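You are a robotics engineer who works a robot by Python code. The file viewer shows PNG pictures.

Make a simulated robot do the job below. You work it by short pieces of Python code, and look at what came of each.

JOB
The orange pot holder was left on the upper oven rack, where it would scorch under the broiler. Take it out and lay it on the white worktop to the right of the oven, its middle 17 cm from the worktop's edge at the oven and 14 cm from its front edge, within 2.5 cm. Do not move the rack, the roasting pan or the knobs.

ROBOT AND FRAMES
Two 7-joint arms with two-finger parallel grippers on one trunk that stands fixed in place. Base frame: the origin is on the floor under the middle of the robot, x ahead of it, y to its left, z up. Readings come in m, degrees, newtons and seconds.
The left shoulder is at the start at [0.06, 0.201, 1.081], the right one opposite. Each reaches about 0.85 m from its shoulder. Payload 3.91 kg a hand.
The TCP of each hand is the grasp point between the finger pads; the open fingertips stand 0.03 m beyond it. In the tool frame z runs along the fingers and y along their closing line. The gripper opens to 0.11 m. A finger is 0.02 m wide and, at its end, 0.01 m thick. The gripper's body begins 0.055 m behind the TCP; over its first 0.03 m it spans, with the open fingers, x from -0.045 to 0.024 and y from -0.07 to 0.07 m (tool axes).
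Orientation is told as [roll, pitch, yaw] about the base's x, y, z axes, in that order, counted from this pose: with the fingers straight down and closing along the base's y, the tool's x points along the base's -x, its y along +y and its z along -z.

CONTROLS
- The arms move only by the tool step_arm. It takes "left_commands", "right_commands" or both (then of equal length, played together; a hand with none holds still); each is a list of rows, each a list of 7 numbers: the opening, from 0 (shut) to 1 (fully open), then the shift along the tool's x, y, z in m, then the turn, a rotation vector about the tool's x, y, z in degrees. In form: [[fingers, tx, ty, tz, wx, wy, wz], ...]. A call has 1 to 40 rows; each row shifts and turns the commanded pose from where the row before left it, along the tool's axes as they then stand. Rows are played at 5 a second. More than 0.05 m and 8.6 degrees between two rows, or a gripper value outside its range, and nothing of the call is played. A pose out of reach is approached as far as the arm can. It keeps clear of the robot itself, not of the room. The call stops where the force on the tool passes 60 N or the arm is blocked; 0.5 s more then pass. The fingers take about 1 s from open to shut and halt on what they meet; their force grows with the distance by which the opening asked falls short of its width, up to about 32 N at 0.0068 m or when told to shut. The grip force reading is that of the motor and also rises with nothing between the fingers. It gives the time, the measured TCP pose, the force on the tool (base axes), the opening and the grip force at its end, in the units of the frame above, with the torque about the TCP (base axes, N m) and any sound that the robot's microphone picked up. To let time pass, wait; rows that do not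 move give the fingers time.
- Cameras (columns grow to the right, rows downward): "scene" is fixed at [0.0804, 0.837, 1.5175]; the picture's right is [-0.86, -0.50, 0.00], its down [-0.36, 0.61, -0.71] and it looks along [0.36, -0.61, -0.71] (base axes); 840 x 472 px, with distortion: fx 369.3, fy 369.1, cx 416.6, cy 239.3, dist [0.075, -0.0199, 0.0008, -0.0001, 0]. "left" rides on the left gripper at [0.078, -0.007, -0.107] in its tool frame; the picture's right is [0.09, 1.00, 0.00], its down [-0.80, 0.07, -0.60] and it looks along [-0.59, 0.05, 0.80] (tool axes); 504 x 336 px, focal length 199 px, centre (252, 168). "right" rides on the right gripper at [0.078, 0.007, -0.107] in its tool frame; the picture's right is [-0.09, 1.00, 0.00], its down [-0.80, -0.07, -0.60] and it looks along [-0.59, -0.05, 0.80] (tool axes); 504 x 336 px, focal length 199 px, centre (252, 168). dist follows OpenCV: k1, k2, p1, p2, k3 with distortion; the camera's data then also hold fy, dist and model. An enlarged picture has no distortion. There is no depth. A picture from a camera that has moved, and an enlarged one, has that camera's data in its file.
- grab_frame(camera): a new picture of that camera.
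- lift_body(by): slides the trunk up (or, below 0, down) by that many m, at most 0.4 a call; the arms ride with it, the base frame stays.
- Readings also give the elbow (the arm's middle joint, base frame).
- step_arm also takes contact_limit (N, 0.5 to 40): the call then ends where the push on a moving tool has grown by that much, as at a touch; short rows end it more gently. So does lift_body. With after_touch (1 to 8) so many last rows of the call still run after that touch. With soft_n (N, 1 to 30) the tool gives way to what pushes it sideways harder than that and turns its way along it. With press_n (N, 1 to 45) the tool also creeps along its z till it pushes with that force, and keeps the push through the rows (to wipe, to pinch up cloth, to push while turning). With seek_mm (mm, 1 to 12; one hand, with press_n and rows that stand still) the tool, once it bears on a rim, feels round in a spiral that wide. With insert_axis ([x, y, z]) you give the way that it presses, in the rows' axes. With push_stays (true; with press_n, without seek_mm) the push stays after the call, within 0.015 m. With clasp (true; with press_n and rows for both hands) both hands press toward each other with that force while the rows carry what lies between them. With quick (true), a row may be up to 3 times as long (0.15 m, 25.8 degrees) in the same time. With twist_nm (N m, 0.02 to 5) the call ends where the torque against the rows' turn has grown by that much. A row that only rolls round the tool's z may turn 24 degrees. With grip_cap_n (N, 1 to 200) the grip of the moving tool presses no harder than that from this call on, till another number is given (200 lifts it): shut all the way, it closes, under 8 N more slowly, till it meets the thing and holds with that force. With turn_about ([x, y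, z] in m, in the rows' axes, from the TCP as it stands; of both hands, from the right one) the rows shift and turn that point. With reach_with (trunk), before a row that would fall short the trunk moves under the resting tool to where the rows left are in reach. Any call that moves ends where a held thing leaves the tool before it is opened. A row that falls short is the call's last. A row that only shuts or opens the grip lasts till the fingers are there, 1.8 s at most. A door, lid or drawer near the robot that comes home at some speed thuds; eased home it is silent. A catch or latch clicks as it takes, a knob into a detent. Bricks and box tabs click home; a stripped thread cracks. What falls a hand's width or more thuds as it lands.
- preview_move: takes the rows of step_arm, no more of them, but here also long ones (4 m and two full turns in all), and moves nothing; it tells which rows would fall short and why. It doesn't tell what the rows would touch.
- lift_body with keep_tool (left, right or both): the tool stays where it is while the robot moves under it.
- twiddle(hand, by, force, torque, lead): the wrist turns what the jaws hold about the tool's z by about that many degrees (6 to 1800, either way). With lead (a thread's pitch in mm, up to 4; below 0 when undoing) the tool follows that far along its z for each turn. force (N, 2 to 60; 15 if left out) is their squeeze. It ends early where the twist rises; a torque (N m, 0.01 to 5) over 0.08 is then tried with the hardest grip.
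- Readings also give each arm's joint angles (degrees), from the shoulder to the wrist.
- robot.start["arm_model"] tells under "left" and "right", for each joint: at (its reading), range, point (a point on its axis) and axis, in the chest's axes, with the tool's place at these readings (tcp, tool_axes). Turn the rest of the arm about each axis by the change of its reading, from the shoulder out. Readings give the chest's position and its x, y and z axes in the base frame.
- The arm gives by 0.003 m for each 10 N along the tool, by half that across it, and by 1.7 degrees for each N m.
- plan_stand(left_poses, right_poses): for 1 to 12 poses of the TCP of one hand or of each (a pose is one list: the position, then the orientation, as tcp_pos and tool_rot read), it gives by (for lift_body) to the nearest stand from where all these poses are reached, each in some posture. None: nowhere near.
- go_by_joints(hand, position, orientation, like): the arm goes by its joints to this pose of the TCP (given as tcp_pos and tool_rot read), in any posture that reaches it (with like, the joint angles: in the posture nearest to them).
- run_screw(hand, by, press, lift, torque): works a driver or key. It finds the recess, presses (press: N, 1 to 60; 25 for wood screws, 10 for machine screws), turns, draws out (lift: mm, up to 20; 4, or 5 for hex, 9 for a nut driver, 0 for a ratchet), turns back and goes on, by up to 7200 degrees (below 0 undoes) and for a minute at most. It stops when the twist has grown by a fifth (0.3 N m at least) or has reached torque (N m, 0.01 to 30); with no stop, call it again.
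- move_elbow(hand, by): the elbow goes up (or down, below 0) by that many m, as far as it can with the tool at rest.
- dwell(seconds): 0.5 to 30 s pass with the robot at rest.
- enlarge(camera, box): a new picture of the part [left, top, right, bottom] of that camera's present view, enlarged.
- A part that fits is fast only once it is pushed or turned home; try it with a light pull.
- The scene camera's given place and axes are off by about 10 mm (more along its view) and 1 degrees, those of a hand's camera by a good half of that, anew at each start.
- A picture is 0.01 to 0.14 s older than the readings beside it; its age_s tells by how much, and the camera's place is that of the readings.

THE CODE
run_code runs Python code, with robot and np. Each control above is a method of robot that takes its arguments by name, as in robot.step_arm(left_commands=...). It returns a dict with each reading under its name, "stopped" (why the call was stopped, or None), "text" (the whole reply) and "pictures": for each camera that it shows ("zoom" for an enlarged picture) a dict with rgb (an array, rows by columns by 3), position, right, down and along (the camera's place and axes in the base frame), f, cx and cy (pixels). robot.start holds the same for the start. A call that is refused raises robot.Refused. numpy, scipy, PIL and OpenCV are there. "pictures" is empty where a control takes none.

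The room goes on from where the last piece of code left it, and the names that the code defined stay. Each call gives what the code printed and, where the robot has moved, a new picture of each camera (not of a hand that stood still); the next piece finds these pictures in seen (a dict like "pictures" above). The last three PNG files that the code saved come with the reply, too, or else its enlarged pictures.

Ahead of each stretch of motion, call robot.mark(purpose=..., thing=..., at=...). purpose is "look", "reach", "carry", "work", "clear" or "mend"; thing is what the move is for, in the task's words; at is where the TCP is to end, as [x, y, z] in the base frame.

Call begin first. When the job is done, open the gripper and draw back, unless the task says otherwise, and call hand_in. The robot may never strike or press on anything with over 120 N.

Request:
begin()

```text
The code runs in /workdir/runs/start0.
t: 0.0
left_tcp_pos: [0.3894, 0.2153, 1.192]
left_tool_rot: [0.0, 0.1, 0.0]
left_force: [0.8, -0.2, 0.2]
left_ft_torque: [-0.01, 0.03, -0.01]
left_grip_width: 0.1101
left_grasp_force: 0.0
left_joint angles: [-13.8, 5.4, 2.7, 90.8, -19.5, 89.7, 17.6]
left_elbow: [0.0917, 0.3095, 1.4027]
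right_tcp_pos: [0.4378, -0.0806, 1.1652]
right_tool_rot: [0.0, 0.1, 0.0]
right_force: [-0.5, -0.6, 1.5]
right_ft_torque: [0.0, -0.02, -0.02]
right_grip_width: 0.1099
right_grasp_force: 0.1
right_joint angles: [-44.9, 24.0, -21.7, 82.1, -9.6, 83.9, 26.0]
right_elbow: [0.1558, -0.2168, 1.4041]
trunk travel left (down, up): [-0.525, 0.065]
chest position: [0.0013, 0.0003, 1.0784]
chest axes: [[1.0, -0.0002, -0.0015], [0.0002, 1.0, -0.0004], [0.0015, 0.0004, 1.0]]
at 0 s; pictures: scene, right, left
```

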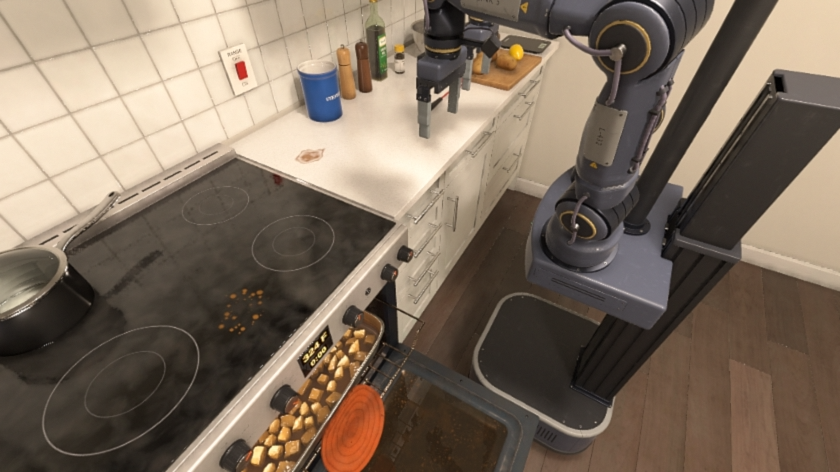

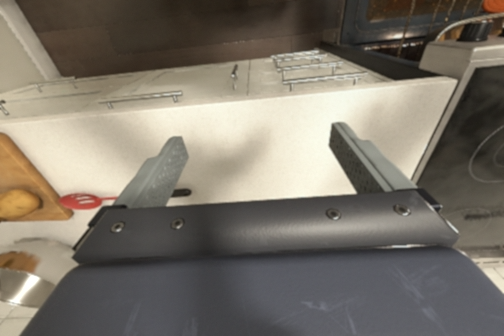

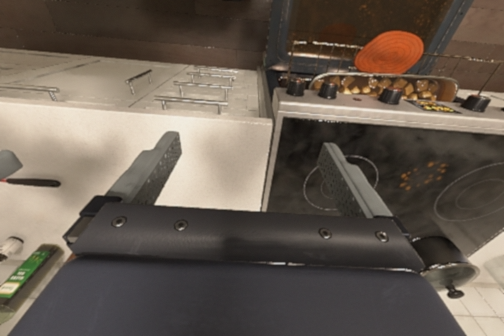

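```python
import json
from PIL import Image
import cv2
S=robot.start
print(S.keys())
for k,p in S['pictures'].items():
    print(k,{a:b for a,b in p.items() if a!='rgb'})
print(S['arm_model'])
z1=robot.enlarge(camera='scene',box=[220,290,500,472])
z2=robot.enlarge(camera='left',box=[300,0,480,120])
z3=robot.enlarge(camera='scene',box=[200,60,560,270])
for z in (z1,z2,z3):
    print({a:b for a,b in z['pictures']['zoom'].items() if a!='rgb'}, z['pictures']['zoom']['rgb'].shape)
```

```text
dict_keys(['stopped', 'text', 't', 'left_tcp_pos', 'left_tool_rot', 'left_force', 'left_ft_torque', 'left_grip_width', 'left_grasp_force', 'left_joint angles', 'left_elbow', 'right_tcp_pos', 'right_tool_rot', 'right_force', 'right_ft_torque', 'right_grip_width', 'right_grasp_force', 'right_joint angles', 'right_elbow', 'trunk travel left (down, up)', 'chest position', 'chest axes', 'pictures', 'arm_model'])
scene {'position': array([0.0804, 0.837 , 1.5175]), 'right': array([-0.8638, -0.5038,  0.    ]), 'down': array([-0.3572,  0.6123, -0.7053]), 'along': array([ 0.3554, -0.6093, -0.7089]), 'f': 369.3, 'cx': 416.6, 'cy': 239.3, 'fy': 369.1, 'dist': array([ 0.075 , -0.0199,  0.0008, -0.0001,  0.    ]), 'model': 'radial', 'age_s': 0.048}
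right {'position': array([ 0.3615, -0.0731,  1.272 ]), 'right': array([ 0.0889,  0.9961, -0.0011]), 'down': array([ 0.8011, -0.0709,  0.5945]), 'along': array([ 0.592 , -0.0537, -0.8041]), 'f': 199.2, 'cx': 252.0, 'cy': 168.0, 'age_s': 0.04}
left {'position': array([0.3126, 0.2092, 1.3004]), 'right': array([-8.840e-02,  9.961e-01, -5.000e-04]), 'down': array([0.8023, 0.0715, 0.5926]), 'along': array([ 0.5903,  0.052 , -0.8055]), 'f': 199.2, 'cx': 252.0, 'cy': 168.0, 'age_s': 0.039}
{'left': {'at': [-13.8, 5.45, 2.72, 90.76, -19.46, 89.72, 17.62], 'range': [[-129.0, 129.0], [-84.0, 118.0], [-147.0, 147.0], [2.0, 152.0], [-164.0, 164.0], [-115.0, 115.0], [-172.0, 172.0]], 'point': [[0.0586, 0.1458, -0.1508], [0.0584, 0.201, 0.0004], [0.0676, 0.2334, 0.096], [0.0891, 0.309, 0.3192], [0.1843, 0.2788, 0.3189], [0.3865, 0.2145, 0.3182], [0.3866, 0.2145, 0.2482]], 'axis': [[-0.0014, 0.3425, 0.9395], [0.2391, 0.9124, -0.3323], [-0.0908, -0.3197, -0.9432], [0.2847, 0.8992, -0.3322], [-0.953, 0.3029, 0.0033], [0.3029, 0.953, 0.001], [-0.0019, -0.0004, 1.0]], 'slides': [False, False, False, False, False, False, False], 'tcp': [0.3869, 0.2146, 0.1132], 'tool_axes': [[-1.0, 0.0002, -0.0019], [0.0002, 1.0, 0.0004], [0.0019, 0.0004, -1.0]]}, 'right': {'at': [-44.87, 24.02, -21.74, 82.05, -9.61, 83.93, 25.98], 'range': [[-129.0, 129.0], [-84.0, 118.0], [-147.0, 147.0], [2.0, 152.0], [-164.0, 164.0], [-115.0, 115.0], [-172.0, 172.0]], 'point': [[0.0586, -0.1466, -0.1509], [0.0584, -0.2019, 0.0002], [0.0875, -0.2063, 0.0973], [0.1554, -0.2167, 0.3237], [0.2447, -0.1732, 0.3133], [0.4345, -0.0809, 0.2913], [0.4346, -0.0809, 0.2212]], 'axis': [[0.0014, 0.3433, -0.9392], [-0.7059, 0.6656, 0.2423], [0.2871, -0.0438, 0.9569], [-0.4159, 0.8942, 0.1657], [0.8943, 0.4352, -0.1039], [-0.4376, 0.8992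, -0.0003], [0.0019, 0.0005, -1.0]], 'slides': [False, False, False, False, False, False, False], 'tcp': [0.4349, -0.0808, 0.0862], 'tool_axes': [[-1.0, 0.0004, -0.0019], [0.0004, 1.0, 0.0005], [0.0019, 0.0005, -1.0]]}}
{'position': array([0.0804, 0.837 , 1.5175]), 'right': array([-0.8638, -0.5038,  0.    ]), 'down': array([-0.3572,  0.6123, -0.7053]), 'along': array([ 0.3554, -0.6093, -0.7089]), 'f': 991.1, 'cx': 567.1, 'cy': -133.2, 'age_s': 0.048} (475, 840, 3)
{'position': array([0.3126, 0.2092, 1.3004]), 'right': array([-8.840e-02,  9.961e-01, -5.000e-04]), 'down': array([0.8023, 0.0715, 0.5926]), 'along': array([ 0.5903,  0.052 , -0.8055]), 'f': 557.9, 'cx': -134.4, 'cy': 470.4, 'age_s': 0.039} (336, 504, 3)
{'position': array([0.0804, 0.837 , 1.5175]), 'right': array([-0.8638, -0.5038,  0.    ]), 'down': array([-0.3572,  0.6123, -0.7053]), 'along': array([ 0.3554, -0.6093, -0.7089]), 'f': 845.2, 'cx': 499.8, 'cy': 404.2, 'age_s': 0.048} (475, 840, 3)
at 0 s; pictures: 002_zoom.png, 003_zoom.png, 004_zoom.png
```

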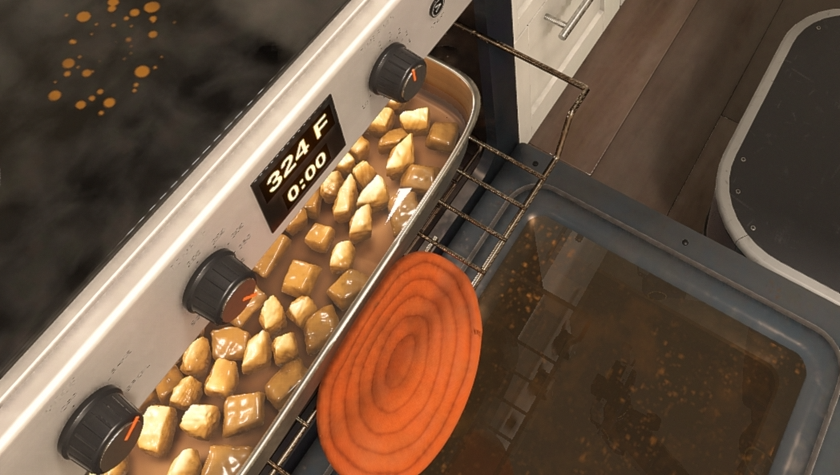

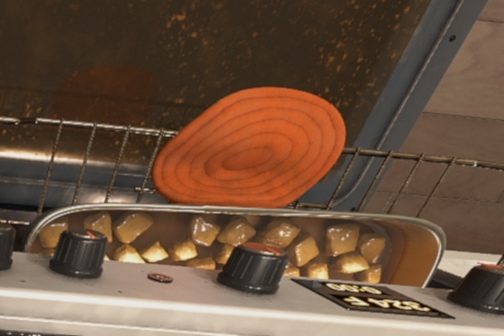

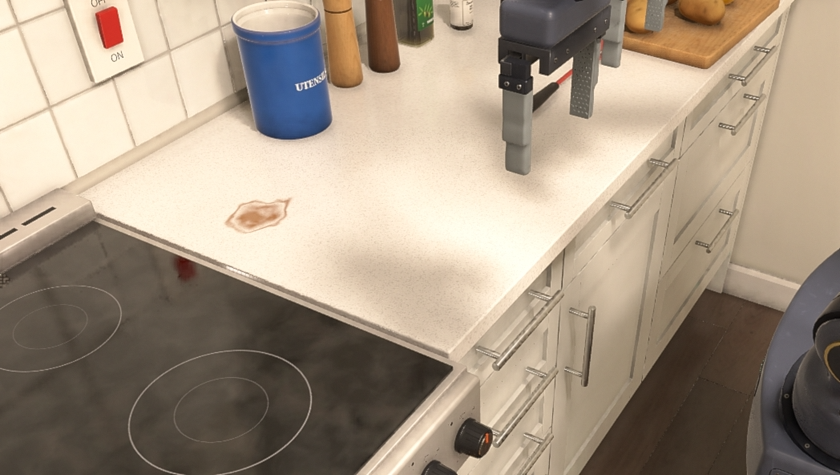

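```python
Z={}
def zoom(name,cam,box):
    z=robot.enlarge(camera=cam,box=box)['pictures']['zoom']; Z[name]=z; return z
Z['s1']=z1['pictures']['zoom'];Z['l1']=z2['pictures']['zoom'];Z['s2']=z3['pictures']['zoom']
def ray(p,u,v):
    if 'dist' in p:
        K=np.array([[p['f'],0,p['cx']],[0,p['fy'],p['cy']],[0,0,1]])
        x,y=cv2.undistortPoints(np.array([[[u,v]]],float),K,np.array(p['dist']))[0,0]
    else:
        x=(u-p['cx'])/p['f'];y=(v-p['cy'])/p['f']
    d=p['along']+x*p['right']+y*p['down']
    return np.array(p['position']),d/np.linalg.norm(d)
def onz(p,u,v,z):
    o,d=ray(p,u,v); return o+d*(z-o[2])/d[2]
def tri(*obs):
    A=np.zeros((3,3));b=np.zeros(3);rs=[]
    for p,u,v in obs:
        o,d=ray(p,u,v);M=np.eye(3)-np.outer(d,d);A+=M;b+=M@o;rs.append((o,M))
    X=np.linalg.solve(A,b)
    return X.round(4),[round(float(np.linalg.norm(M@(X-o))),4) for o,M in rs]
def proj(p,X):
    d=np.array(X)-p['position'];x=d@p['right']/(d@p['along']);y=d@p['down']/(d@p['along'])
    if 'dist' in p:
        k1,k2,p1,p2,k3=p['dist'];r2=x*x+y*y;s=1+k1*r2+k2*r2*r2
        x,y=x*s+2*p1*x*y+p2*(r2+2*x*x),y*s+p1*(r2+2*y*y)+2*p2*x*y
    return np.array([p['cx']+p['f']*x,p['cy']+p['f']*y])
zoom('r1','right',[384,0,504,120]);zoom('l2','left',[230,55,350,135]);zoom('s3','scene',[340,190,480,300]);
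```

```text
at 0 s; pictures: 005_zoom.png, 006_zoom.png, 007_zoom.png
```

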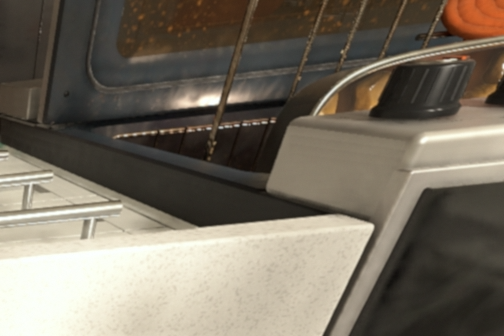

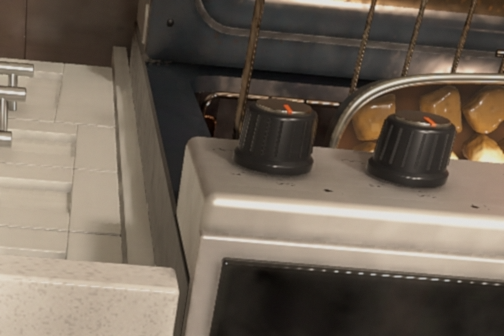

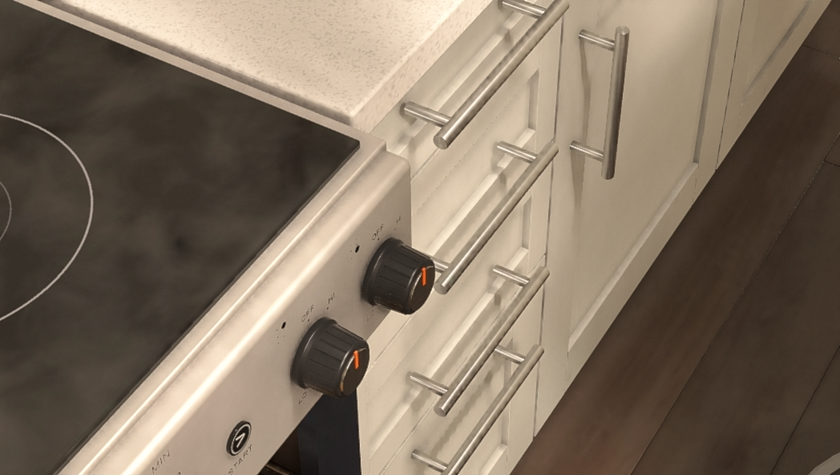

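```python
P0=S['pictures']
s3,l2,r1,s1,l1,s2=[Z[k] for k in ('s3','l2','r1','s1','l1','s2')]
print('wt corner',tri((s3,350,117),(l2,179,294),(r1,374,229)))
print('glass corner',tri((s3,360,141),(l2,223,258),(r1,424,189)))
print('glass corner lr',tri((l2,223,258),(r1,424,189)))
print('glass corner sl',tri((s3,360,141),(l2,223,258)))
print('knob1',tri((s3,424,285),(l2,286,104)))
print('knob2',tri((s3,355,368),(l2,427,117)))
print('start',tri((s3,239,438),(l1,160,277)))
print('knob3',tri((s1,244,299),(l1,266,245)))
print('rack corner', tri((s1,586,89),(P0['left'],319,42)))
zoom('l3','left',[305,20,385,90]);zoom('l4','left',[350,22,440,82]);zoom('s4','scene',[300,372,420,472]);
```

```text
wt corner (array([0.4791, 0.2701, 0.9066]), [0.004, 0.0056, 0.0026])
glass corner (array([0.459 , 0.2876, 0.9085]), [0.0016, 0.0043, 0.003])
glass corner lr (array([0.4579, 0.2847, 0.9139]), [0.0032, 0.0032])
glass corner sl (array([0.4619, 0.2863, 0.9056]), [0.0024, 0.0024])
knob1 (array([0.4024, 0.3157, 0.8445]), [0.0018, 0.0018])
knob2 (array([0.402 , 0.3884, 0.847 ]), [0.0015, 0.0015])
start (array([0.4302, 0.4572, 0.8454]), [0.0019, 0.0019])
knob3 (array([0.4626, 0.6801, 0.6531]), [0.0255, 0.0255])
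rack corner (array([0.3329, 0.382 , 0.6956]), [0.0072, 0.0072])
at 0 s; pictures: 008_zoom.png, 009_zoom.png, 010_zoom.png
```

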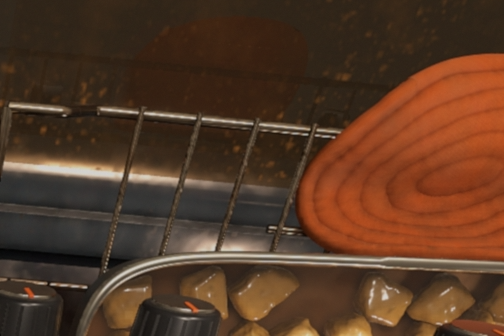

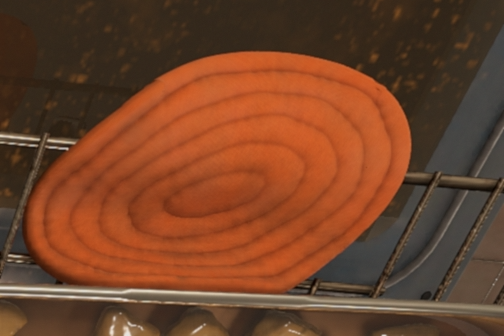

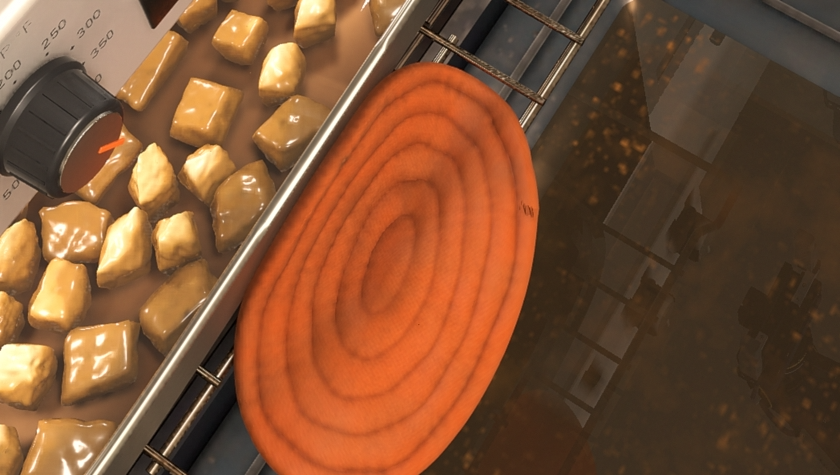

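```python
zoom('s5','scene',[345,305,445,405]);zoom('l5','left',[405,35,504,105]);zoom('r2','right',[444,0,504,40]);
```

```text
at 0 s; pictures: 011_zoom.png, 012_zoom.png, 013_zoom.png
```

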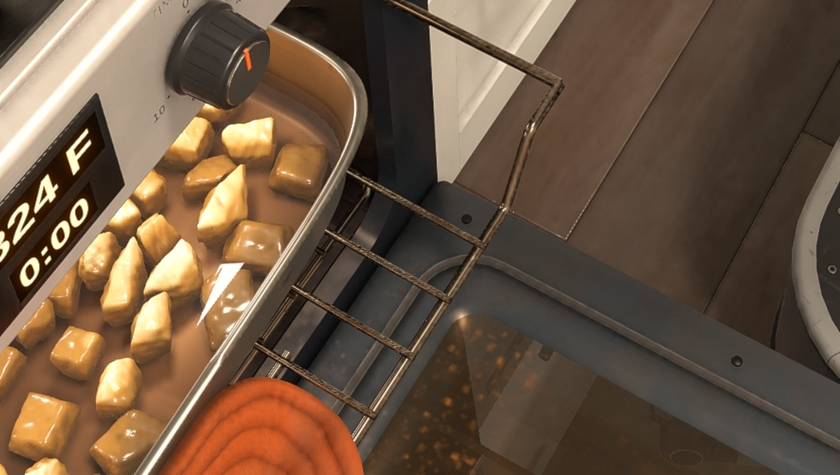

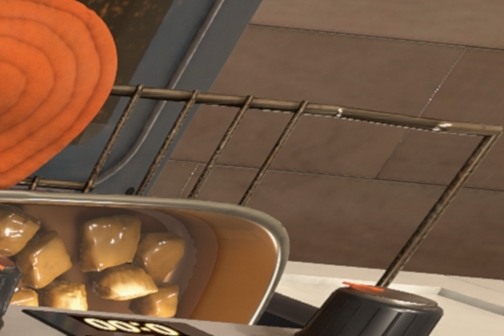

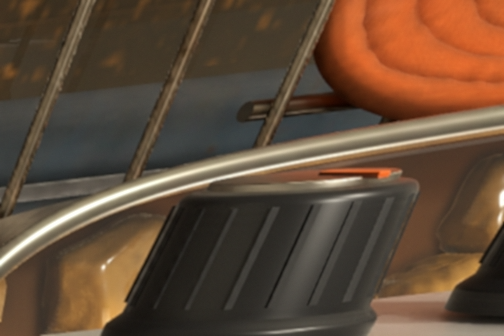

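```python
s5,l3,l4,s4,l5,r2=[Z[k] for k in ('s5','l3','l4','s4','l5','r2')]
for a,b in [((559,84),(9,105)),((484,245),(141,108)),((449,299),(199,114)),((412,356),(257,119)),((374,416),(315,124))]:
    print(tri((s5,*a),(l3,*b)))
print('bar end',tri((s5,288,353),(l3,268,230),(r2,243,112)))
print('centre',tri((s4,390,265),(l4,215,195)))
print('mark',tri((s4,528,211),(l4,157,78)))
for z in (0.68,0.69,0.70):
  print(z)
  print(' l5',[onz(l5,u,v,z).round(3) for u,v in [(139,88),(194,92),(249,97),(304,102),(500,130)]])
```

```text
(array([0.3493, 0.3358, 0.6162]), [0.0002, 0.0002])
(array([0.3455, 0.4274, 0.5784]), [0.0002, 0.0002])
(array([0.3453, 0.465 , 0.5796]), [0.0002, 0.0002])
(array([0.3449, 0.5027, 0.5806]), [0.0001, 0.0001])
(array([0.3442, 0.5403, 0.5818]), [0.0001, 0.0001])
bar end (array([0.4035, 0.534 , 0.5783]), [0.0008, 0.0037, 0.0045])
centre (array([0.3634, 0.6446, 0.5868]), [0.0008, 0.0008])
mark (array([0.3168, 0.589 , 0.5852]), [0.0028, 0.0028])
0.68
 l5 [array([0.34 , 0.691, 0.68 ]), array([0.339, 0.723, 0.68 ]), array([0.339, 0.756, 0.68 ]), array([0.338, 0.789, 0.68 ]), array([0.342, 0.912, 0.68 ])]
0.69
 l5 [array([0.339, 0.683, 0.69 ]), array([0.339, 0.715, 0.69 ]), array([0.338, 0.747, 0.69 ]), array([0.338, 0.779, 0.69 ]), array([0.341, 0.9  , 0.69 ])]
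0.7
 l5 [array([0.339, 0.675, 0.7  ]), array([0.338, 0.707, 0.7  ]), array([0.338, 0.738, 0.7  ]), array([0.337, 0.77 , 0.7  ]), array([0.341, 0.889, 0.7  ])]
at 0 s; pictures: none, as the robot has not moved
```

```python
from PIL import ImageDraw
def projN(p,X):
    d=X-p['position'];w=d@p['along'];x=d@p['right']/w;y=d@p['down']/w
    if 'dist' in p:
        k1,k2,p1,p2,k3=p['dist'];r2_=x*x+y*y;s=1+k1*r2_+k2*r2_*r2_
        x,y=x*s+2*p1*x*y+p2*(r2_+2*x*x),y*s+p1*(r2_+2*y*y)+2*p2*x*y
    return (p['cx']+p['f']*x).astype(np.float32),(p['cy']+p['f']*y).astype(np.float32)
def rect(p,z,x0,x1,y0,y1,res=0.0005,grid=0.05):
    xs=np.arange(x1,x0,-res);ys=np.arange(y1,y0,-res)
    X,Y=np.meshgrid(xs,ys,indexing='ij')
    u,v=projN(p,np.stack([X,Y,np.full_like(X,z)],-1))
    im=Image.fromarray(cv2.remap(np.asarray(p['rgb']).astype(np.uint8),u,v,cv2.INTER_LINEAR))
    d=ImageDraw.Draw(im)
    for gx in np.arange(np.ceil(x0/grid)*grid,x1,grid):
        r=(x1-gx)/res;d.line([(0,r),(im.width,r)],fill=(0,200,255));d.text((2,r),f'{gx:.2f}',fill=(0,255,0))
    for gy in np.arange(np.ceil(y0/grid)*grid,y1,grid):
        c=(y1-gy)/res;d.line([(c,0),(c,im.height)],fill=(0,200,255));d.text((c,2),f'{gy:.2f}',fill=(0,255,0))
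    return im
rect(l1,0.59,0.24,0.50,0.42,0.88).save('a.png')
rect(s1,0.59,0.24,0.50,0.42,0.88).save('b.png')
rect(P0['scene'],0.91,0.35,1.15,-0.5,0.6,res=0.00125,grid=0.1).save('c.png')
print(' l5',[onz(l5,u,v,0.58).round(3) for u,v in [(139,88),(194,92),(249,97),(304,102)]],onz(l5,500,130,0.616))
```

```text
l5 [array([0.344, 0.769, 0.58 ]), array([0.343, 0.806, 0.58 ]), array([0.343, 0.844, 0.58 ]), array([0.342, 0.882, 0.58 ])] [0.34457679 0.98424787 0.616     ]
at 0 s; pictures: a.png, b.png, c.png
```

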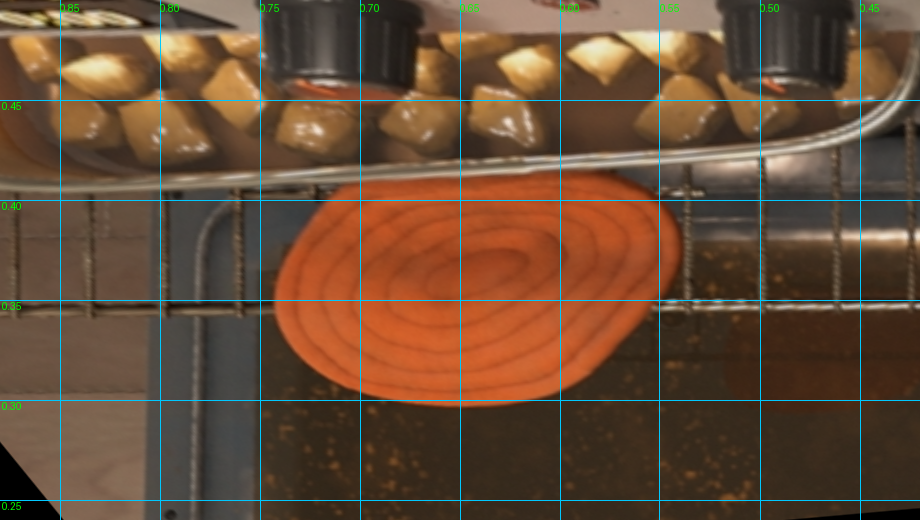

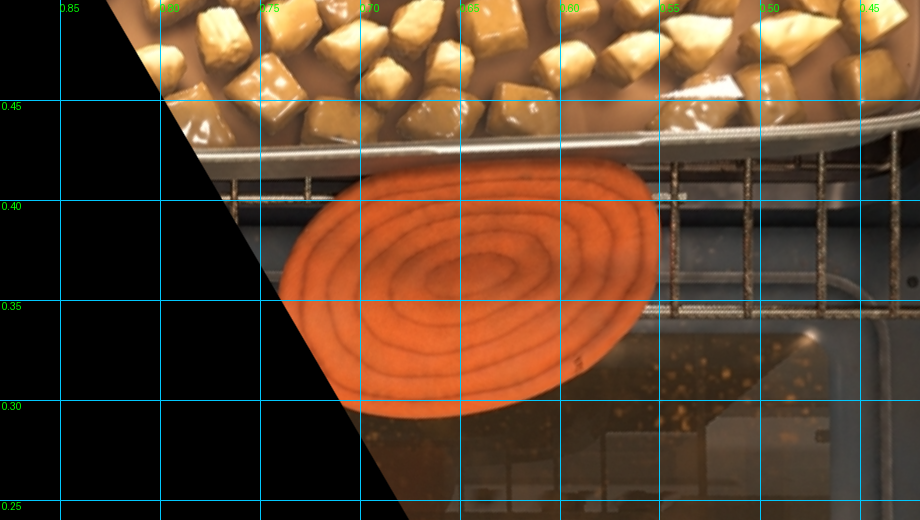

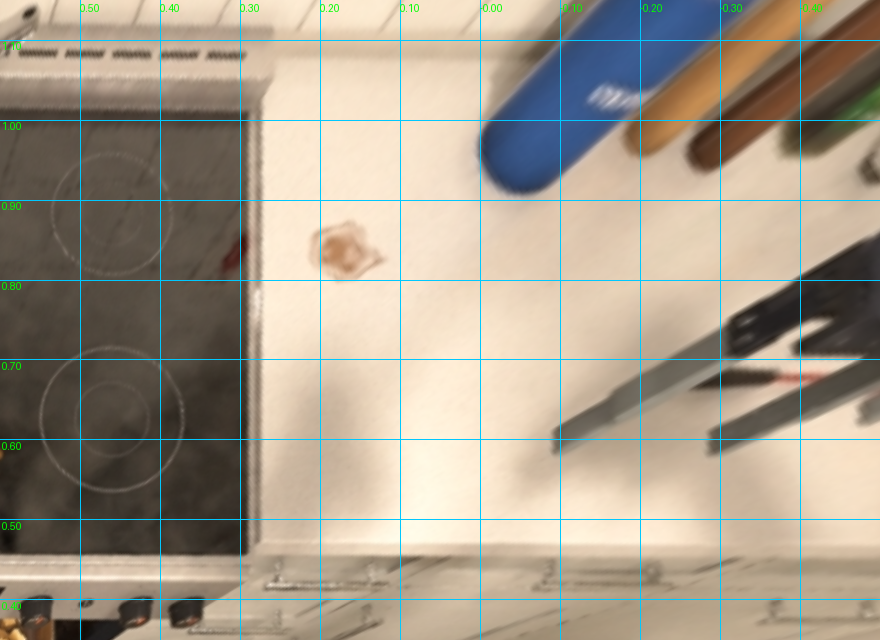

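```python
from scipy.spatial.transform import Rotation as Rot, Slerp
from scipy.interpolate import CubicSpline, PchipInterpolator
print('door screw',tri((s5,466,219),(l2,169,22)))
R0=np.diag([-1.,1,-1])
def R_of(rpy): return Rot.from_euler('xyz',rpy,degrees=True).as_matrix()@R0
def rpy_of(R): return Rot.from_matrix(R@R0.T).as_euler('xyz',degrees=True)
def Rside(a,t,up=1):
    a,t=np.radians([a,t]);z=np.array([np.cos(a)*np.cos(t),np.sin(a)*np.cos(t),-np.sin(t)])
    y=up*np.array([np.cos(a)*np.sin(t),np.sin(a)*np.sin(t),np.cos(t)])
    return np.stack([np.cross(y,z),y,z],1)
def rows_from(p,R,poses):
    out=[]
    for g,q,Q in poses:
        out.append([float(g),*map(float,R.T@(q-p)),*map(float,Rot.from_matrix(R.T@Q).as_rotvec(degrees=True))]);p,R=q,Q
    return out
AM=S['arm_model']['left']
def fk(q,chest=None):
    chest=np.array(S['chest position']) if chest is None else chest
    R=np.eye(3);t=np.zeros(3);pts=[];axs=[]
    for i in range(7):
        a=np.array(AM['axis'][i]);a/=np.linalg.norm(a);c=np.array(AM['point'][i])
        pts.append(R@c+t+chest);axs.append(R@a)
        Ri=Rot.from_rotvec(a*np.radians(q[i]-AM['at'][i])).as_matrix()
        t=t+R@(c-Ri@c);R=R@Ri
    return R@np.array(AM['tcp'])+t+chest,R@np.array(AM['tool_axes']).T,np.array(pts),np.array(axs)
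lo,hi=np.array(AM['range']).T
def ik(q,p,R,chest=None):
    q=np.array(q,float)
    for it in range(60):
        pp,RR,pts,axs=fk(q,chest)
        e=np.r_[p-pp,0.3*Rot.from_matrix(R@RR.T).as_rotvec()]
        if np.linalg.norm(e)<1e-4:break
        J=np.r_[np.cross(axs,pp-pts).T,0.3*axs.T]
        q=np.clip(q+np.degrees(J.T@np.linalg.solve(J@J.T+1e-4*np.eye(6),e)),lo,hi)
    return q,np.linalg.norm(e)
p0=np.array(S['left_tcp_pos']);Rs=R_of(S['left_tool_rot'])
def bez(P,s):
    P=[np.array(x,float) for x in P]
    while len(P)>1:P=[(1-s)*a+s*b for a,b in zip(P,P[1:])]
    return P[0]
def ease(s): return 0.5*s+0.5*(3*s*s-2*s**3)
A=22;T=8
Rg=Rside(A,T);G=np.array([0.303,0.622,0.588]);pre=G-0.085*Rg[:,2]
sl=Slerp([0,1],Rot.from_matrix([Rs,Rg]))
N=26
poses=[]
for i in range(1,N+1):
    s=ease(i/N)
    poses.append((1-0.4*s,bez([p0,[0.36,0.50,1.12],[0.22,0.58,0.85],pre],s),sl(s).as_matrix()))
rows=rows_from(p0,Rs,poses)
print(np.abs(np.linalg.norm(np.array(rows)[:,1:4],axis=1)).max(),np.linalg.norm(np.array(rows)[:,4:],axis=1).max())
q=S['left_joint angles']
for g,p,R in poses:
    q,e=ik(q,p,R);_,_,pts,_=fk(q);print(p.round(3),q.round(0),round(e,4),'el',pts[3].round(2),'wr',pts[5].round(2))
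print(robot.preview_move(left_commands=rows)['text'])
print(robot.plan_stand(left_poses=[[*G,*rpy_of(Rg)],[*pre,*rpy_of(Rg)],[0.56,0.10,0.94,*rpy_of(Rside(0,38))]])['text'])
```

```text
door screw (array([0.4424, 0.3008, 0.3131]), [0.0002, 0.0002])
0.036841569671672215 4.9260117871871
[0.387 0.233 1.187] [-13.   4.   2.  92. -21.  89.  14.] 0.0 el [0.08 0.31 1.4 ] wr [0.38 0.23 1.39]
[0.385 0.254 1.181] [-11.   2.   1.  94. -23.  86.  11.] 0.0 el [0.07 0.31 1.4 ] wr [0.38 0.24 1.39]
[0.381 0.277 1.172] [-10.   0.  -1.  97. -26.  84.   7.] 0.0 el [0.06 0.32 1.4 ] wr [0.37 0.26 1.38]
[0.376 0.301 1.162] [ -8.  -2.  -2. 100. -28.  80.   3.] 0.0 el [0.05 0.32 1.4 ] wr [0.36 0.27 1.36]
[0.37  0.326 1.149] [ -6.  -4.  -4. 104. -31.  75.  -1.] 0.0 el [0.04 0.32 1.39] wr [0.34 0.29 1.35]
[0.364 0.352 1.134] [ -4.  -6.  -7. 108. -35.  69.  -5.] 0.0 el [0.02 0.32 1.39] wr [0.33 0.31 1.33]
[0.356 0.377 1.116] [ -2.  -8.  -9. 112. -38.  63.  -8.] 0.0 el [0.01 0.32 1.39] wr [0.31 0.33 1.31]
[0.347 0.402 1.096] [  0. -10. -13. 117. -42.  55. -11.] 0.0 el [0.   0.32 1.39] wr [0.29 0.34 1.29]
[0.337 0.426 1.074] [  3. -11. -16. 121. -47.  45. -13.] 0.0 el [-0.    0.31  1.39] wr [0.28 0.36 1.26]
[0.327 0.448 1.049] [  6. -10. -21. 126. -54.  34. -14.] 0.0001 el [-0.    0.31  1.39] wr [0.25 0.37 1.23]
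[0.316 0.469 1.022] [ 12.  -8. -24. 130. -66.  21.  -9.] 0.0 el [0.01 0.31 1.4 ] wr [0.23 0.39 1.19]
[0.305 0.488 0.993] [  19.   -3.  -27.  133. -111.    9.   28.] 0.0001 el [0.04 0.31 1.4 ] wr [0.21 0.4  1.15]
[0.294 0.506 0.963] [ 115.    7.   63.  135. -164.   16.   72.] 0.0051 el [0.04 0.35 1.38] wr [0.19 0.41 1.11]
[0.283 0.521 0.931] [ 121.   26.   68.  135. -164.   27.   53.] 0.0001 el [-0.02  0.42  1.32] wr [0.17 0.43 1.07]
[0.273 0.535 0.899] [ 128.   48.   73.  134. -164.   35.   29.] 0.0001 el [-0.09  0.47  1.22] wr [0.15 0.44 1.03]
[0.264 0.546 0.866] [ 129.   70.   77.  131. -164.   36.    5.] 0.0375 el [-0.14  0.47  1.1 ] wr [0.15 0.44 0.99]
[0.255 0.556 0.833] [ 129.   87.   79.  127. -164.   32.  -15.] 0.0873 el [-0.15  0.45  1.  ] wr [0.15 0.44 0.95]
[0.247 0.565 0.8  ] [ 129.   98.   78.  123. -164.   24.  -30.] 0.1308 el [-0.15  0.43  0.94] wr [0.16 0.44 0.91]
[0.241 0.571 0.768] [ 129.  105.   76.  118. -164.   15.  -40.] 0.1616 el [-0.15  0.41  0.91] wr [0.16 0.44 0.87]
[0.235 0.577 0.738] [ 129.  109.   73.  111. -164.    5.  -48.] 0.174 el [-0.14  0.4   0.89] wr [0.16 0.45 0.83]
[0.231 0.581 0.709] [ 129.  111.   71.  103. -153.   -4.  -64.] 0.1619 el [-0.14  0.39  0.88] wr [0.15 0.46 0.78]
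[0.228 0.584 0.682] [ 129.  101.   59.   93. -114.  -24.  -94.] 0.0591 el [-0.15  0.42  0.93] wr [0.09 0.49 0.74]
[0.226 0.587 0.657] [ 129.  100.   53.   85. -115.  -34.  -92.] 0.0005 el [-0.15  0.42  0.94] wr [0.05 0.5  0.71]
[0.225 0.589 0.635] [ 126.  102.   50.   78. -119.  -41.  -88.] 0.0 el [-0.13  0.43  0.92] wr [0.04 0.51 0.68]
[0.225 0.59  0.616] [ 123.  104.   48.   71. -122.  -46.  -86.] 0.0 el [-0.12  0.43  0.91] wr [0.04 0.51 0.65]
[0.225 0.59  0.6  ] [ 121.  106.   47.   65. -124.  -51.  -84.] 0.0 el [-0.11  0.43  0.89] wr [0.04 0.51 0.63]
left hand would fall short: row 17, 18, 19, 20, 21, 22, 23, 24, 25, 26 (row 17: joint 2, 5 at its end (1 is at the shoulder); short by 0.008 m and 1.0 degrees; another posture of the arm reaches the last pose; with reach_with the robot looks for a place from which the rows are in reach)
by: -0.1
at 0 s; pictures: scene
```

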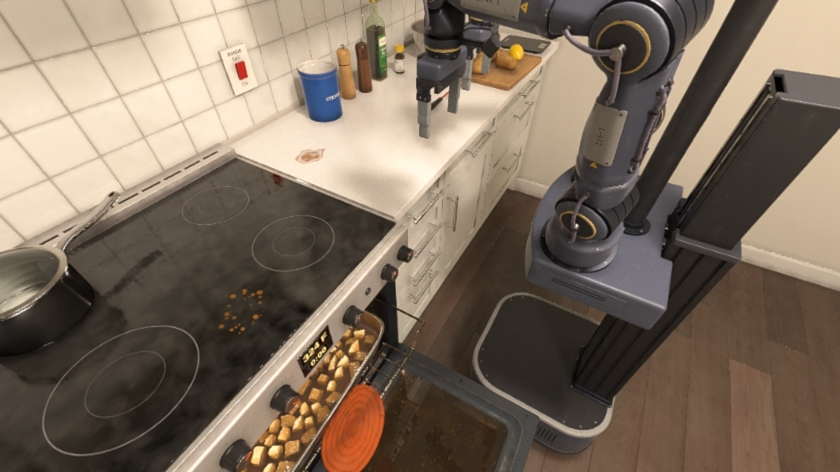

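```python
from scipy.optimize import minimize, least_squares
q0=np.array(S['left_joint angles'],float);C0=np.array(S['chest position'])
mid=(lo+hi)/2;half=(hi-lo)/2
def ikopt(qi,p,R,chest):
    def f(q):
        pp,RR,_,_=fk(q,chest)
        return np.r_[100*(p-pp),30*Rot.from_matrix(R@RR.T).as_rotvec(),0.3*((q-mid)/half)**3]
    r=least_squares(f,np.clip(qi,lo+1,hi-1),bounds=(lo,hi),max_nfev=80)
    return r.x,np.linalg.norm(f(r.x)[:6])/100
for dz in (0,-0.1,-0.18):
  for a in (15,30,45):
    for up in (1,-1):
        R=Rside(a,8,up);tip=np.array([0.332,0.633,0.584]);g=tip-0.03*R[:,2]
        q,e=ikopt([90,80,10,80,-110,70,0 if up==1 else -100],g,R,C0+[0,0,dz])
        q2,e2=ikopt(q,g-0.07*R[:,2],R,C0+[0,0,dz])
        print(dz,a,up,q.round(0),round(e,3),q2.round(0),round(e2,3),fk(q,C0+[0,0,dz])[2][3].round(2))
for dz in (0,-0.1,-0.18):
  for a in (-60,-30,0,20):
    for up in (1,-1):
        R=Rside(a,38,up);g=np.array([0.615,0.10,0.94])-0.055*np.array([np.cos(np.radians(a)),np.sin(np.radians(a)),0])
        q,e=ikopt([20,30,10,110,-70,40,0 if up==1 else -100],g,R,C0+[0,0,dz])
        print('place',dz,a,up,q.round(0),round(e,3),fk(q,C0+[0,0,dz])[2][3].round(2))
```

```text
0 15 1 [ 84.  98.  -1.  48. -72. -76. -77.] 0.0 [ 92.  95.  -1.  56. -77. -82. -81.] 0.0 [0.09 0.5  0.92]
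0 15 -1 [  53.  118.  -79.   56. -164.   95.  -44.] 0.036 [  55.  118.  -76.   65. -164.  106.  -43.] 0.049 [0.24 0.37 0.85]
0 30 1 [ 82.  97.   1.  60. -53. -77. -89.] 0.0 [ 90.  95.   2.  70. -60. -83. -95.] 0.0 [0.11 0.5  0.93]
0 30 -1 [  49.  118.  -67.   60. -161.   89.  -50.] 0.0 [  50.  118.  -62.   70. -164.  102.  -51.] 0.001 [0.26 0.36 0.85]
0 45 1 [  43.  114.  -53.   66. -155.   84.  123.] 0.0 [  41.  115.  -50.   78. -154.   96.  125.] 0.0 [0.29 0.35 0.88]
0 45 -1 [  42.  115.  -55.   66. -152.   83.  -56.] 0.0 [  40.  116.  -51.   78. -151.   95.  -54.] 0.0 [0.29 0.34 0.88]
-0.1 15 1 [ 90.  79.   9.  74. -78. -72. -85.] 0.0 [ 92.  77.  -0.  80. -78. -82. -86.] 0.0 [0.06 0.53 0.92]
-0.1 15 -1 [  45.  118.  -87.   74. -159.  104.  -30.] 0.0 [  50.  118.  -85.   79. -160.  115.  -31.] 0.003 [0.27 0.35 0.76]
-0.1 30 1 [ 89.  80.  12.  83. -59. -73. -99.] 0.0 [  91.   78.    4.   92.  -60.  -84. -100.] 0.0 [0.06 0.53 0.92]
-0.1 30 -1 [  36.  113.  -73.   83. -157.   97.  -36.] 0.0 [  38.  116.  -71.   92. -155.  108.  -33.] 0.0 [0.31 0.33 0.79]
-0.1 45 1 [  32.  104.  -57.   89. -155.   89.  134.] 0.0 [  31.  107.  -54.  100. -152.  100.  137.] 0.0 [0.34 0.33 0.84]
-0.1 45 -1 [  30.  108.  -61.   89. -152.   87.  -43.] 0.0 [  28.  111.  -57.  100. -148.   98.  -40.] 0.0 [0.34 0.32 0.83]
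-0.18 15 1 [ 93.  66.  13.  88. -78. -69. -87.] 0.0 [ 92.  63.  -1.  93. -77. -83. -86.] 0.0 [0.04 0.54 0.92]
-0.18 15 -1 [  40.  116.  -93.   88. -156.  110.  -18.] 0.0 [  44.  118.  -93.   92. -153.  115.  -16.] 0.024 [0.29 0.33 0.69]
-0.18 30 1 [  94.   68.   19.   97.  -59.  -69. -103.] 0.0 [  91.   64.    3.  106.  -59.  -85. -100.] 0.0 [0.04 0.54 0.91]
-0.18 30 -1 [  30.  111.  -80.   98. -157.  100.  -24.] 0.0 [  33.  115.  -78.  106. -152.  112.  -20.] 0.0 [0.33 0.31 0.73]
-0.18 45 1 [  25.   98.  -63.  103. -159.   91.  141.] 0.0 [  25.  102.  -60.  114. -154.  103.  145.] 0.0 [0.36 0.32 0.81]
-0.18 45 -1 [  22.  104.  -68.  103. -154.   88.  -32.] 0.0 [  21.  107.  -64.  114. -149.   99.  -28.] 0.0 [0.36 0.29 0.78]
place 0 -60 1 [-17.  53. -42.  91. -96. -60. -39.] 0.0 [0.32 0.2  1.3 ]
place 0 -60 -1 [  25.   46.   26.   90. -164.  -28. -172.] 0.035 [0.28 0.38 1.26]
place 0 -30 1 [  48.   64.   65.  111. -124.   34.  -37.] 0.0 [0.26 0.46 1.14]
place 0 -30 -1 [  26.   44.   32.  111. -159.   14. -161.] 0.0 [0.27 0.38 1.27]
place 0 0 1 [   6.   48.   26.  114. -134.   49.   30.] 0.0 [0.31 0.3  1.28]
place 0 0 -1 [ -22.   44.   -9.  114. -140.   33. -125.] 0.0 [0.28 0.2  1.34]
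place 0 20 1 [-52.  58. -37. 106. -99.  25.  53.] 0.0 [0.24 0.05 1.32]
place 0 20 -1 [ -58.   63.  -46.  106.  -96.   18. -125.] 0.0 [0.22 0.01 1.31]
place -0.1 -60 1 [ -25.   43.  -49.   89. -105.  -64.  -25.] 0.0 [0.27 0.19 1.24]
place -0.1 -60 -1 [  27.   37.   30.   89. -163.  -36. -172.] 0.0 [0.24 0.38 1.2 ]
place -0.1 -30 1 [ 15.  28.  23. 109. -61.   3. -66.] 0.0 [0.21 0.34 1.25]
place -0.1 -30 -1 [   8.   27.   15.  109. -148.   -2. -157.] 0.0 [0.21 0.33 1.26]
place -0.1 0 1 [ -22.   30.   -2.  112. -110.   29.   20.] 0.0 [0.22 0.24 1.28]
place -0.1 0 -1 [ -55.   38.  -45.  112. -126.    9. -129.] 0.0 [0.18 0.13 1.29]
place -0.1 20 1 [-55.  44. -35. 104. -76.  31.  20.] 0.0 [0.19 0.11 1.27]
place -0.1 20 -1 [ -39.   39.  -13.  104.  -87.   43. -157.] 0.0 [0.22 0.17 1.27]
place -0.18 -60 1 [ -31.   37.  -54.   84. -112.  -68.  -12.] 0.0 [0.24 0.19 1.19]
place -0.18 -60 -1 [  11.   28.   11.   84. -151.  -48. -172.] 0.0 [0.22 0.33 1.17]
place -0.18 -30 1 [ 33.  26.  54. 103. -54.  22. -75.] 0.0 [0.18 0.38 1.16]
place -0.18 -30 -1 [ -27.   19.  -24.  103. -140.  -18. -154.] 0.0 [0.16 0.26 1.22]
place -0.18 0 1 [-41.  23. -21. 106. -75.  24. -12.] 0.0 [0.16 0.23 1.22]
place -0.18 0 -1 [ -52.   26.  -36.  110.  -90.   17. -172.] 0.021 [0.15 0.2  1.22]
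place -0.18 20 1 [-53.  33. -28.  98. -67.  42.   2.] 0.0 [0.17 0.16 1.21]
place -0.18 20 -1 [ -13.   33.   26.   98.  -89.   64. -172.] 0.0 [0.24 0.26 1.18]
at 0 s; pictures: none, as the robot has not moved
```

```python
A=25;T=8
Rg=Rside(A,T,1);tip=np.array([0.332,0.633,0.584]);G=tip-0.03*Rg[:,2];pre=G-0.075*Rg[:,2]
qpre,e=ikopt([90,95,0,65,-65,-82,-90],pre,Rg,C0);print(qpre.round(1),e,pre)
N=28
poses=[]
for i in range(1,N+1):
    s=ease(i/N);q=q0+(qpre-q0)*s
    p,R,pts,_=fk(q);poses.append((1-0.4*s,p,R))
    print(p.round(3),R[:,2].round(2),q.round(0),'el',pts[3].round(2),'wr',pts[5].round(2))
rows=rows_from(p0,Rs,poses)
print(np.abs(np.linalg.norm(np.array(rows)[:,1:4],axis=1)).max(),np.linalg.norm(np.array(rows)[:,4:],axis=1).max())
r=robot.preview_move(left_commands=rows);print(r['text'],r.keys())
for P in ([*G,*rpy_of(Rg)],[*pre,*rpy_of(Rg)],[0.56,0.10,0.94,*rpy_of(Rside(0,38))]):
    print(robot.plan_stand(left_poses=[list(map(float,P))])['text'])
```

```text
[ 91.3  94.4   0.6  66.6 -66.3 -82.2 -91. ] 2.15802949551476e-05 [0.2377638  0.58905694 0.59861318]
[0.406 0.223 1.181] [ 0.03  0.   -1.  ] [-12.   7.   3.  90. -20.  86.  15.] el [0.1  0.31 1.4 ] wr [0.4  0.22 1.39]
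[0.427 0.233 1.167] [ 0.06  0.01 -1.  ] [ -9.   9.   3.  90. -22.  82.  13.] el [0.11 0.31 1.4 ] wr [0.41 0.23 1.37]
[0.45  0.246 1.151] [ 0.1   0.02 -0.99] [ -6.  12.   3.  89. -23.  78.  10.] el [0.13 0.31 1.39] wr [0.43 0.24 1.36]
[0.474 0.262 1.133] [ 0.14  0.03 -0.99] [ -3.  14.   2.  88. -24.  73.   7.] el [0.14 0.31 1.39] wr [0.45 0.26 1.34]
[0.498 0.282 1.112] [ 0.18  0.05 -0.98] [  0.  17.   2.  88. -26.  67.   3.] el [0.16 0.31 1.38] wr [0.46 0.27 1.31]
[0.521 0.305 1.088] [ 0.23  0.07 -0.97] [  4.  20.   2.  87. -27.  61.  -0.] el [0.18 0.32 1.37] wr [0.47 0.29 1.29]
[0.542 0.331 1.062] [ 0.27  0.09 -0.96] [  8.  23.   2.  86. -29.  55.  -4.] el [0.19 0.32 1.36] wr [0.49 0.31 1.26]
[0.56  0.36  1.034] [ 0.32  0.11 -0.94] [ 12.  27.   2.  85. -31.  48.  -9.] el [0.21 0.33 1.35] wr [0.5  0.34 1.23]
[0.575 0.391 1.003] [ 0.36  0.13 -0.92] [ 16.  31.   2.  84. -33.  41. -13.] el [0.22 0.35 1.34] wr [0.5  0.36 1.19]
[0.585 0.422 0.971] [ 0.41  0.16 -0.9 ] [ 20.  34.   2.  83. -35.  34. -18.] el [0.24 0.36 1.32] wr [0.5  0.39 1.16]
[0.591 0.455 0.938] [ 0.45  0.18 -0.88] [ 25.  38.   2.  82. -37.  27. -22.] el [0.25 0.37 1.3 ] wr [0.5  0.42 1.12]
[0.591 0.486 0.904] [ 0.49  0.2  -0.85] [ 29.  42.   2.  81. -39.  19. -27.] el [0.26 0.39 1.28] wr [0.49 0.45 1.08]
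[0.586 0.517 0.869] [ 0.53  0.21 -0.82] [ 34.  46.   2.  80. -41.  11. -32.] el [0.26 0.41 1.25] wr [0.48 0.47 1.04]
[0.575 0.544 0.835] [ 0.58  0.23 -0.78] [ 39.  50.   2.  79. -43.   4. -37.] el [0.26 0.43 1.23] wr [0.46 0.5  1.  ]
[0.56  0.569 0.802] [ 0.62  0.24 -0.75] [ 43.  54.   2.  78. -45.  -4. -42.] el [0.26 0.45 1.2 ] wr [0.43 0.52 0.96]
[0.541 0.59  0.77 ] [ 0.66  0.25 -0.71] [ 48.  58.   1.  77. -47. -12. -46.] el [0.25 0.46 1.18] wr [0.41 0.54 0.92]
[0.518 0.607 0.74 ] [ 0.7   0.26 -0.67] [ 53.  62.   1.  76. -49. -19. -51.] el [0.24 0.48 1.15] wr [0.37 0.55 0.88]
[0.492 0.619 0.713] [ 0.73  0.26 -0.63] [ 57.  66.   1.  74. -51. -26. -56.] el [0.23 0.49 1.12] wr [0.34 0.57 0.84]
[0.463 0.628 0.689] [ 0.77  0.27 -0.58] [ 62.  69.   1.  73. -53. -34. -60.] el [0.21 0.5  1.1 ] wr [0.31 0.57 0.81]
[0.434 0.632 0.668] [ 0.8   0.28 -0.53] [ 66.  73.   1.  72. -55. -41. -65.] el [0.19 0.51 1.07] wr [0.27 0.57 0.78]
[0.405 0.633 0.65 ] [ 0.83  0.3  -0.48] [ 70.  76.   1.  72. -57. -47. -69.] el [0.17 0.52 1.05] wr [0.23 0.57 0.75]
[0.375 0.631 0.635] [ 0.85  0.31 -0.43] [ 74.  80.   1.  71. -59. -54. -73.] el [0.15 0.52 1.03] wr [0.2  0.57 0.72]
[0.347 0.627 0.623] [ 0.87  0.33 -0.37] [ 77.  83.   1.  70. -60. -60. -77.] el [0.13 0.52 1.01] wr [0.17 0.56 0.7 ]
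[0.32  0.62  0.614] [ 0.88  0.34 -0.32] [ 81.  86.   1.  69. -62. -65. -80.] el [0.11 0.52 0.99] wr [0.14 0.55 0.68]
[0.296 0.613 0.608] [ 0.89  0.36 -0.27] [ 84.  88.   1.  68. -63. -70. -83.] el [0.1  0.52 0.97] wr [0.11 0.54 0.66]
[0.274 0.605 0.603] [ 0.9   0.38 -0.22] [ 87.  91.   1.  68. -64. -75. -86.] el [0.08 0.52 0.96] wr [0.09 0.53 0.65]
[0.254 0.597 0.6  ] [ 0.9   0.4  -0.18] [ 89.  93.   1.  67. -65. -79. -89.] el [0.06 0.51 0.95] wr [0.07 0.51 0.64]
[0.238 0.589 0.599] [ 0.9   0.42 -0.14] [ 91.  94.   1.  67. -66. -82. -91.] el [0.05 0.51 0.94] wr [0.05 0.5  0.63]
0.04674122626025225 4.998259069268305
every row is in reach dict_keys(['stopped', 'text', 'every row is in reach', 'pictures'])
by: -0.1
by: -0.1
by: 0.0
at 0 s; pictures: scene
```

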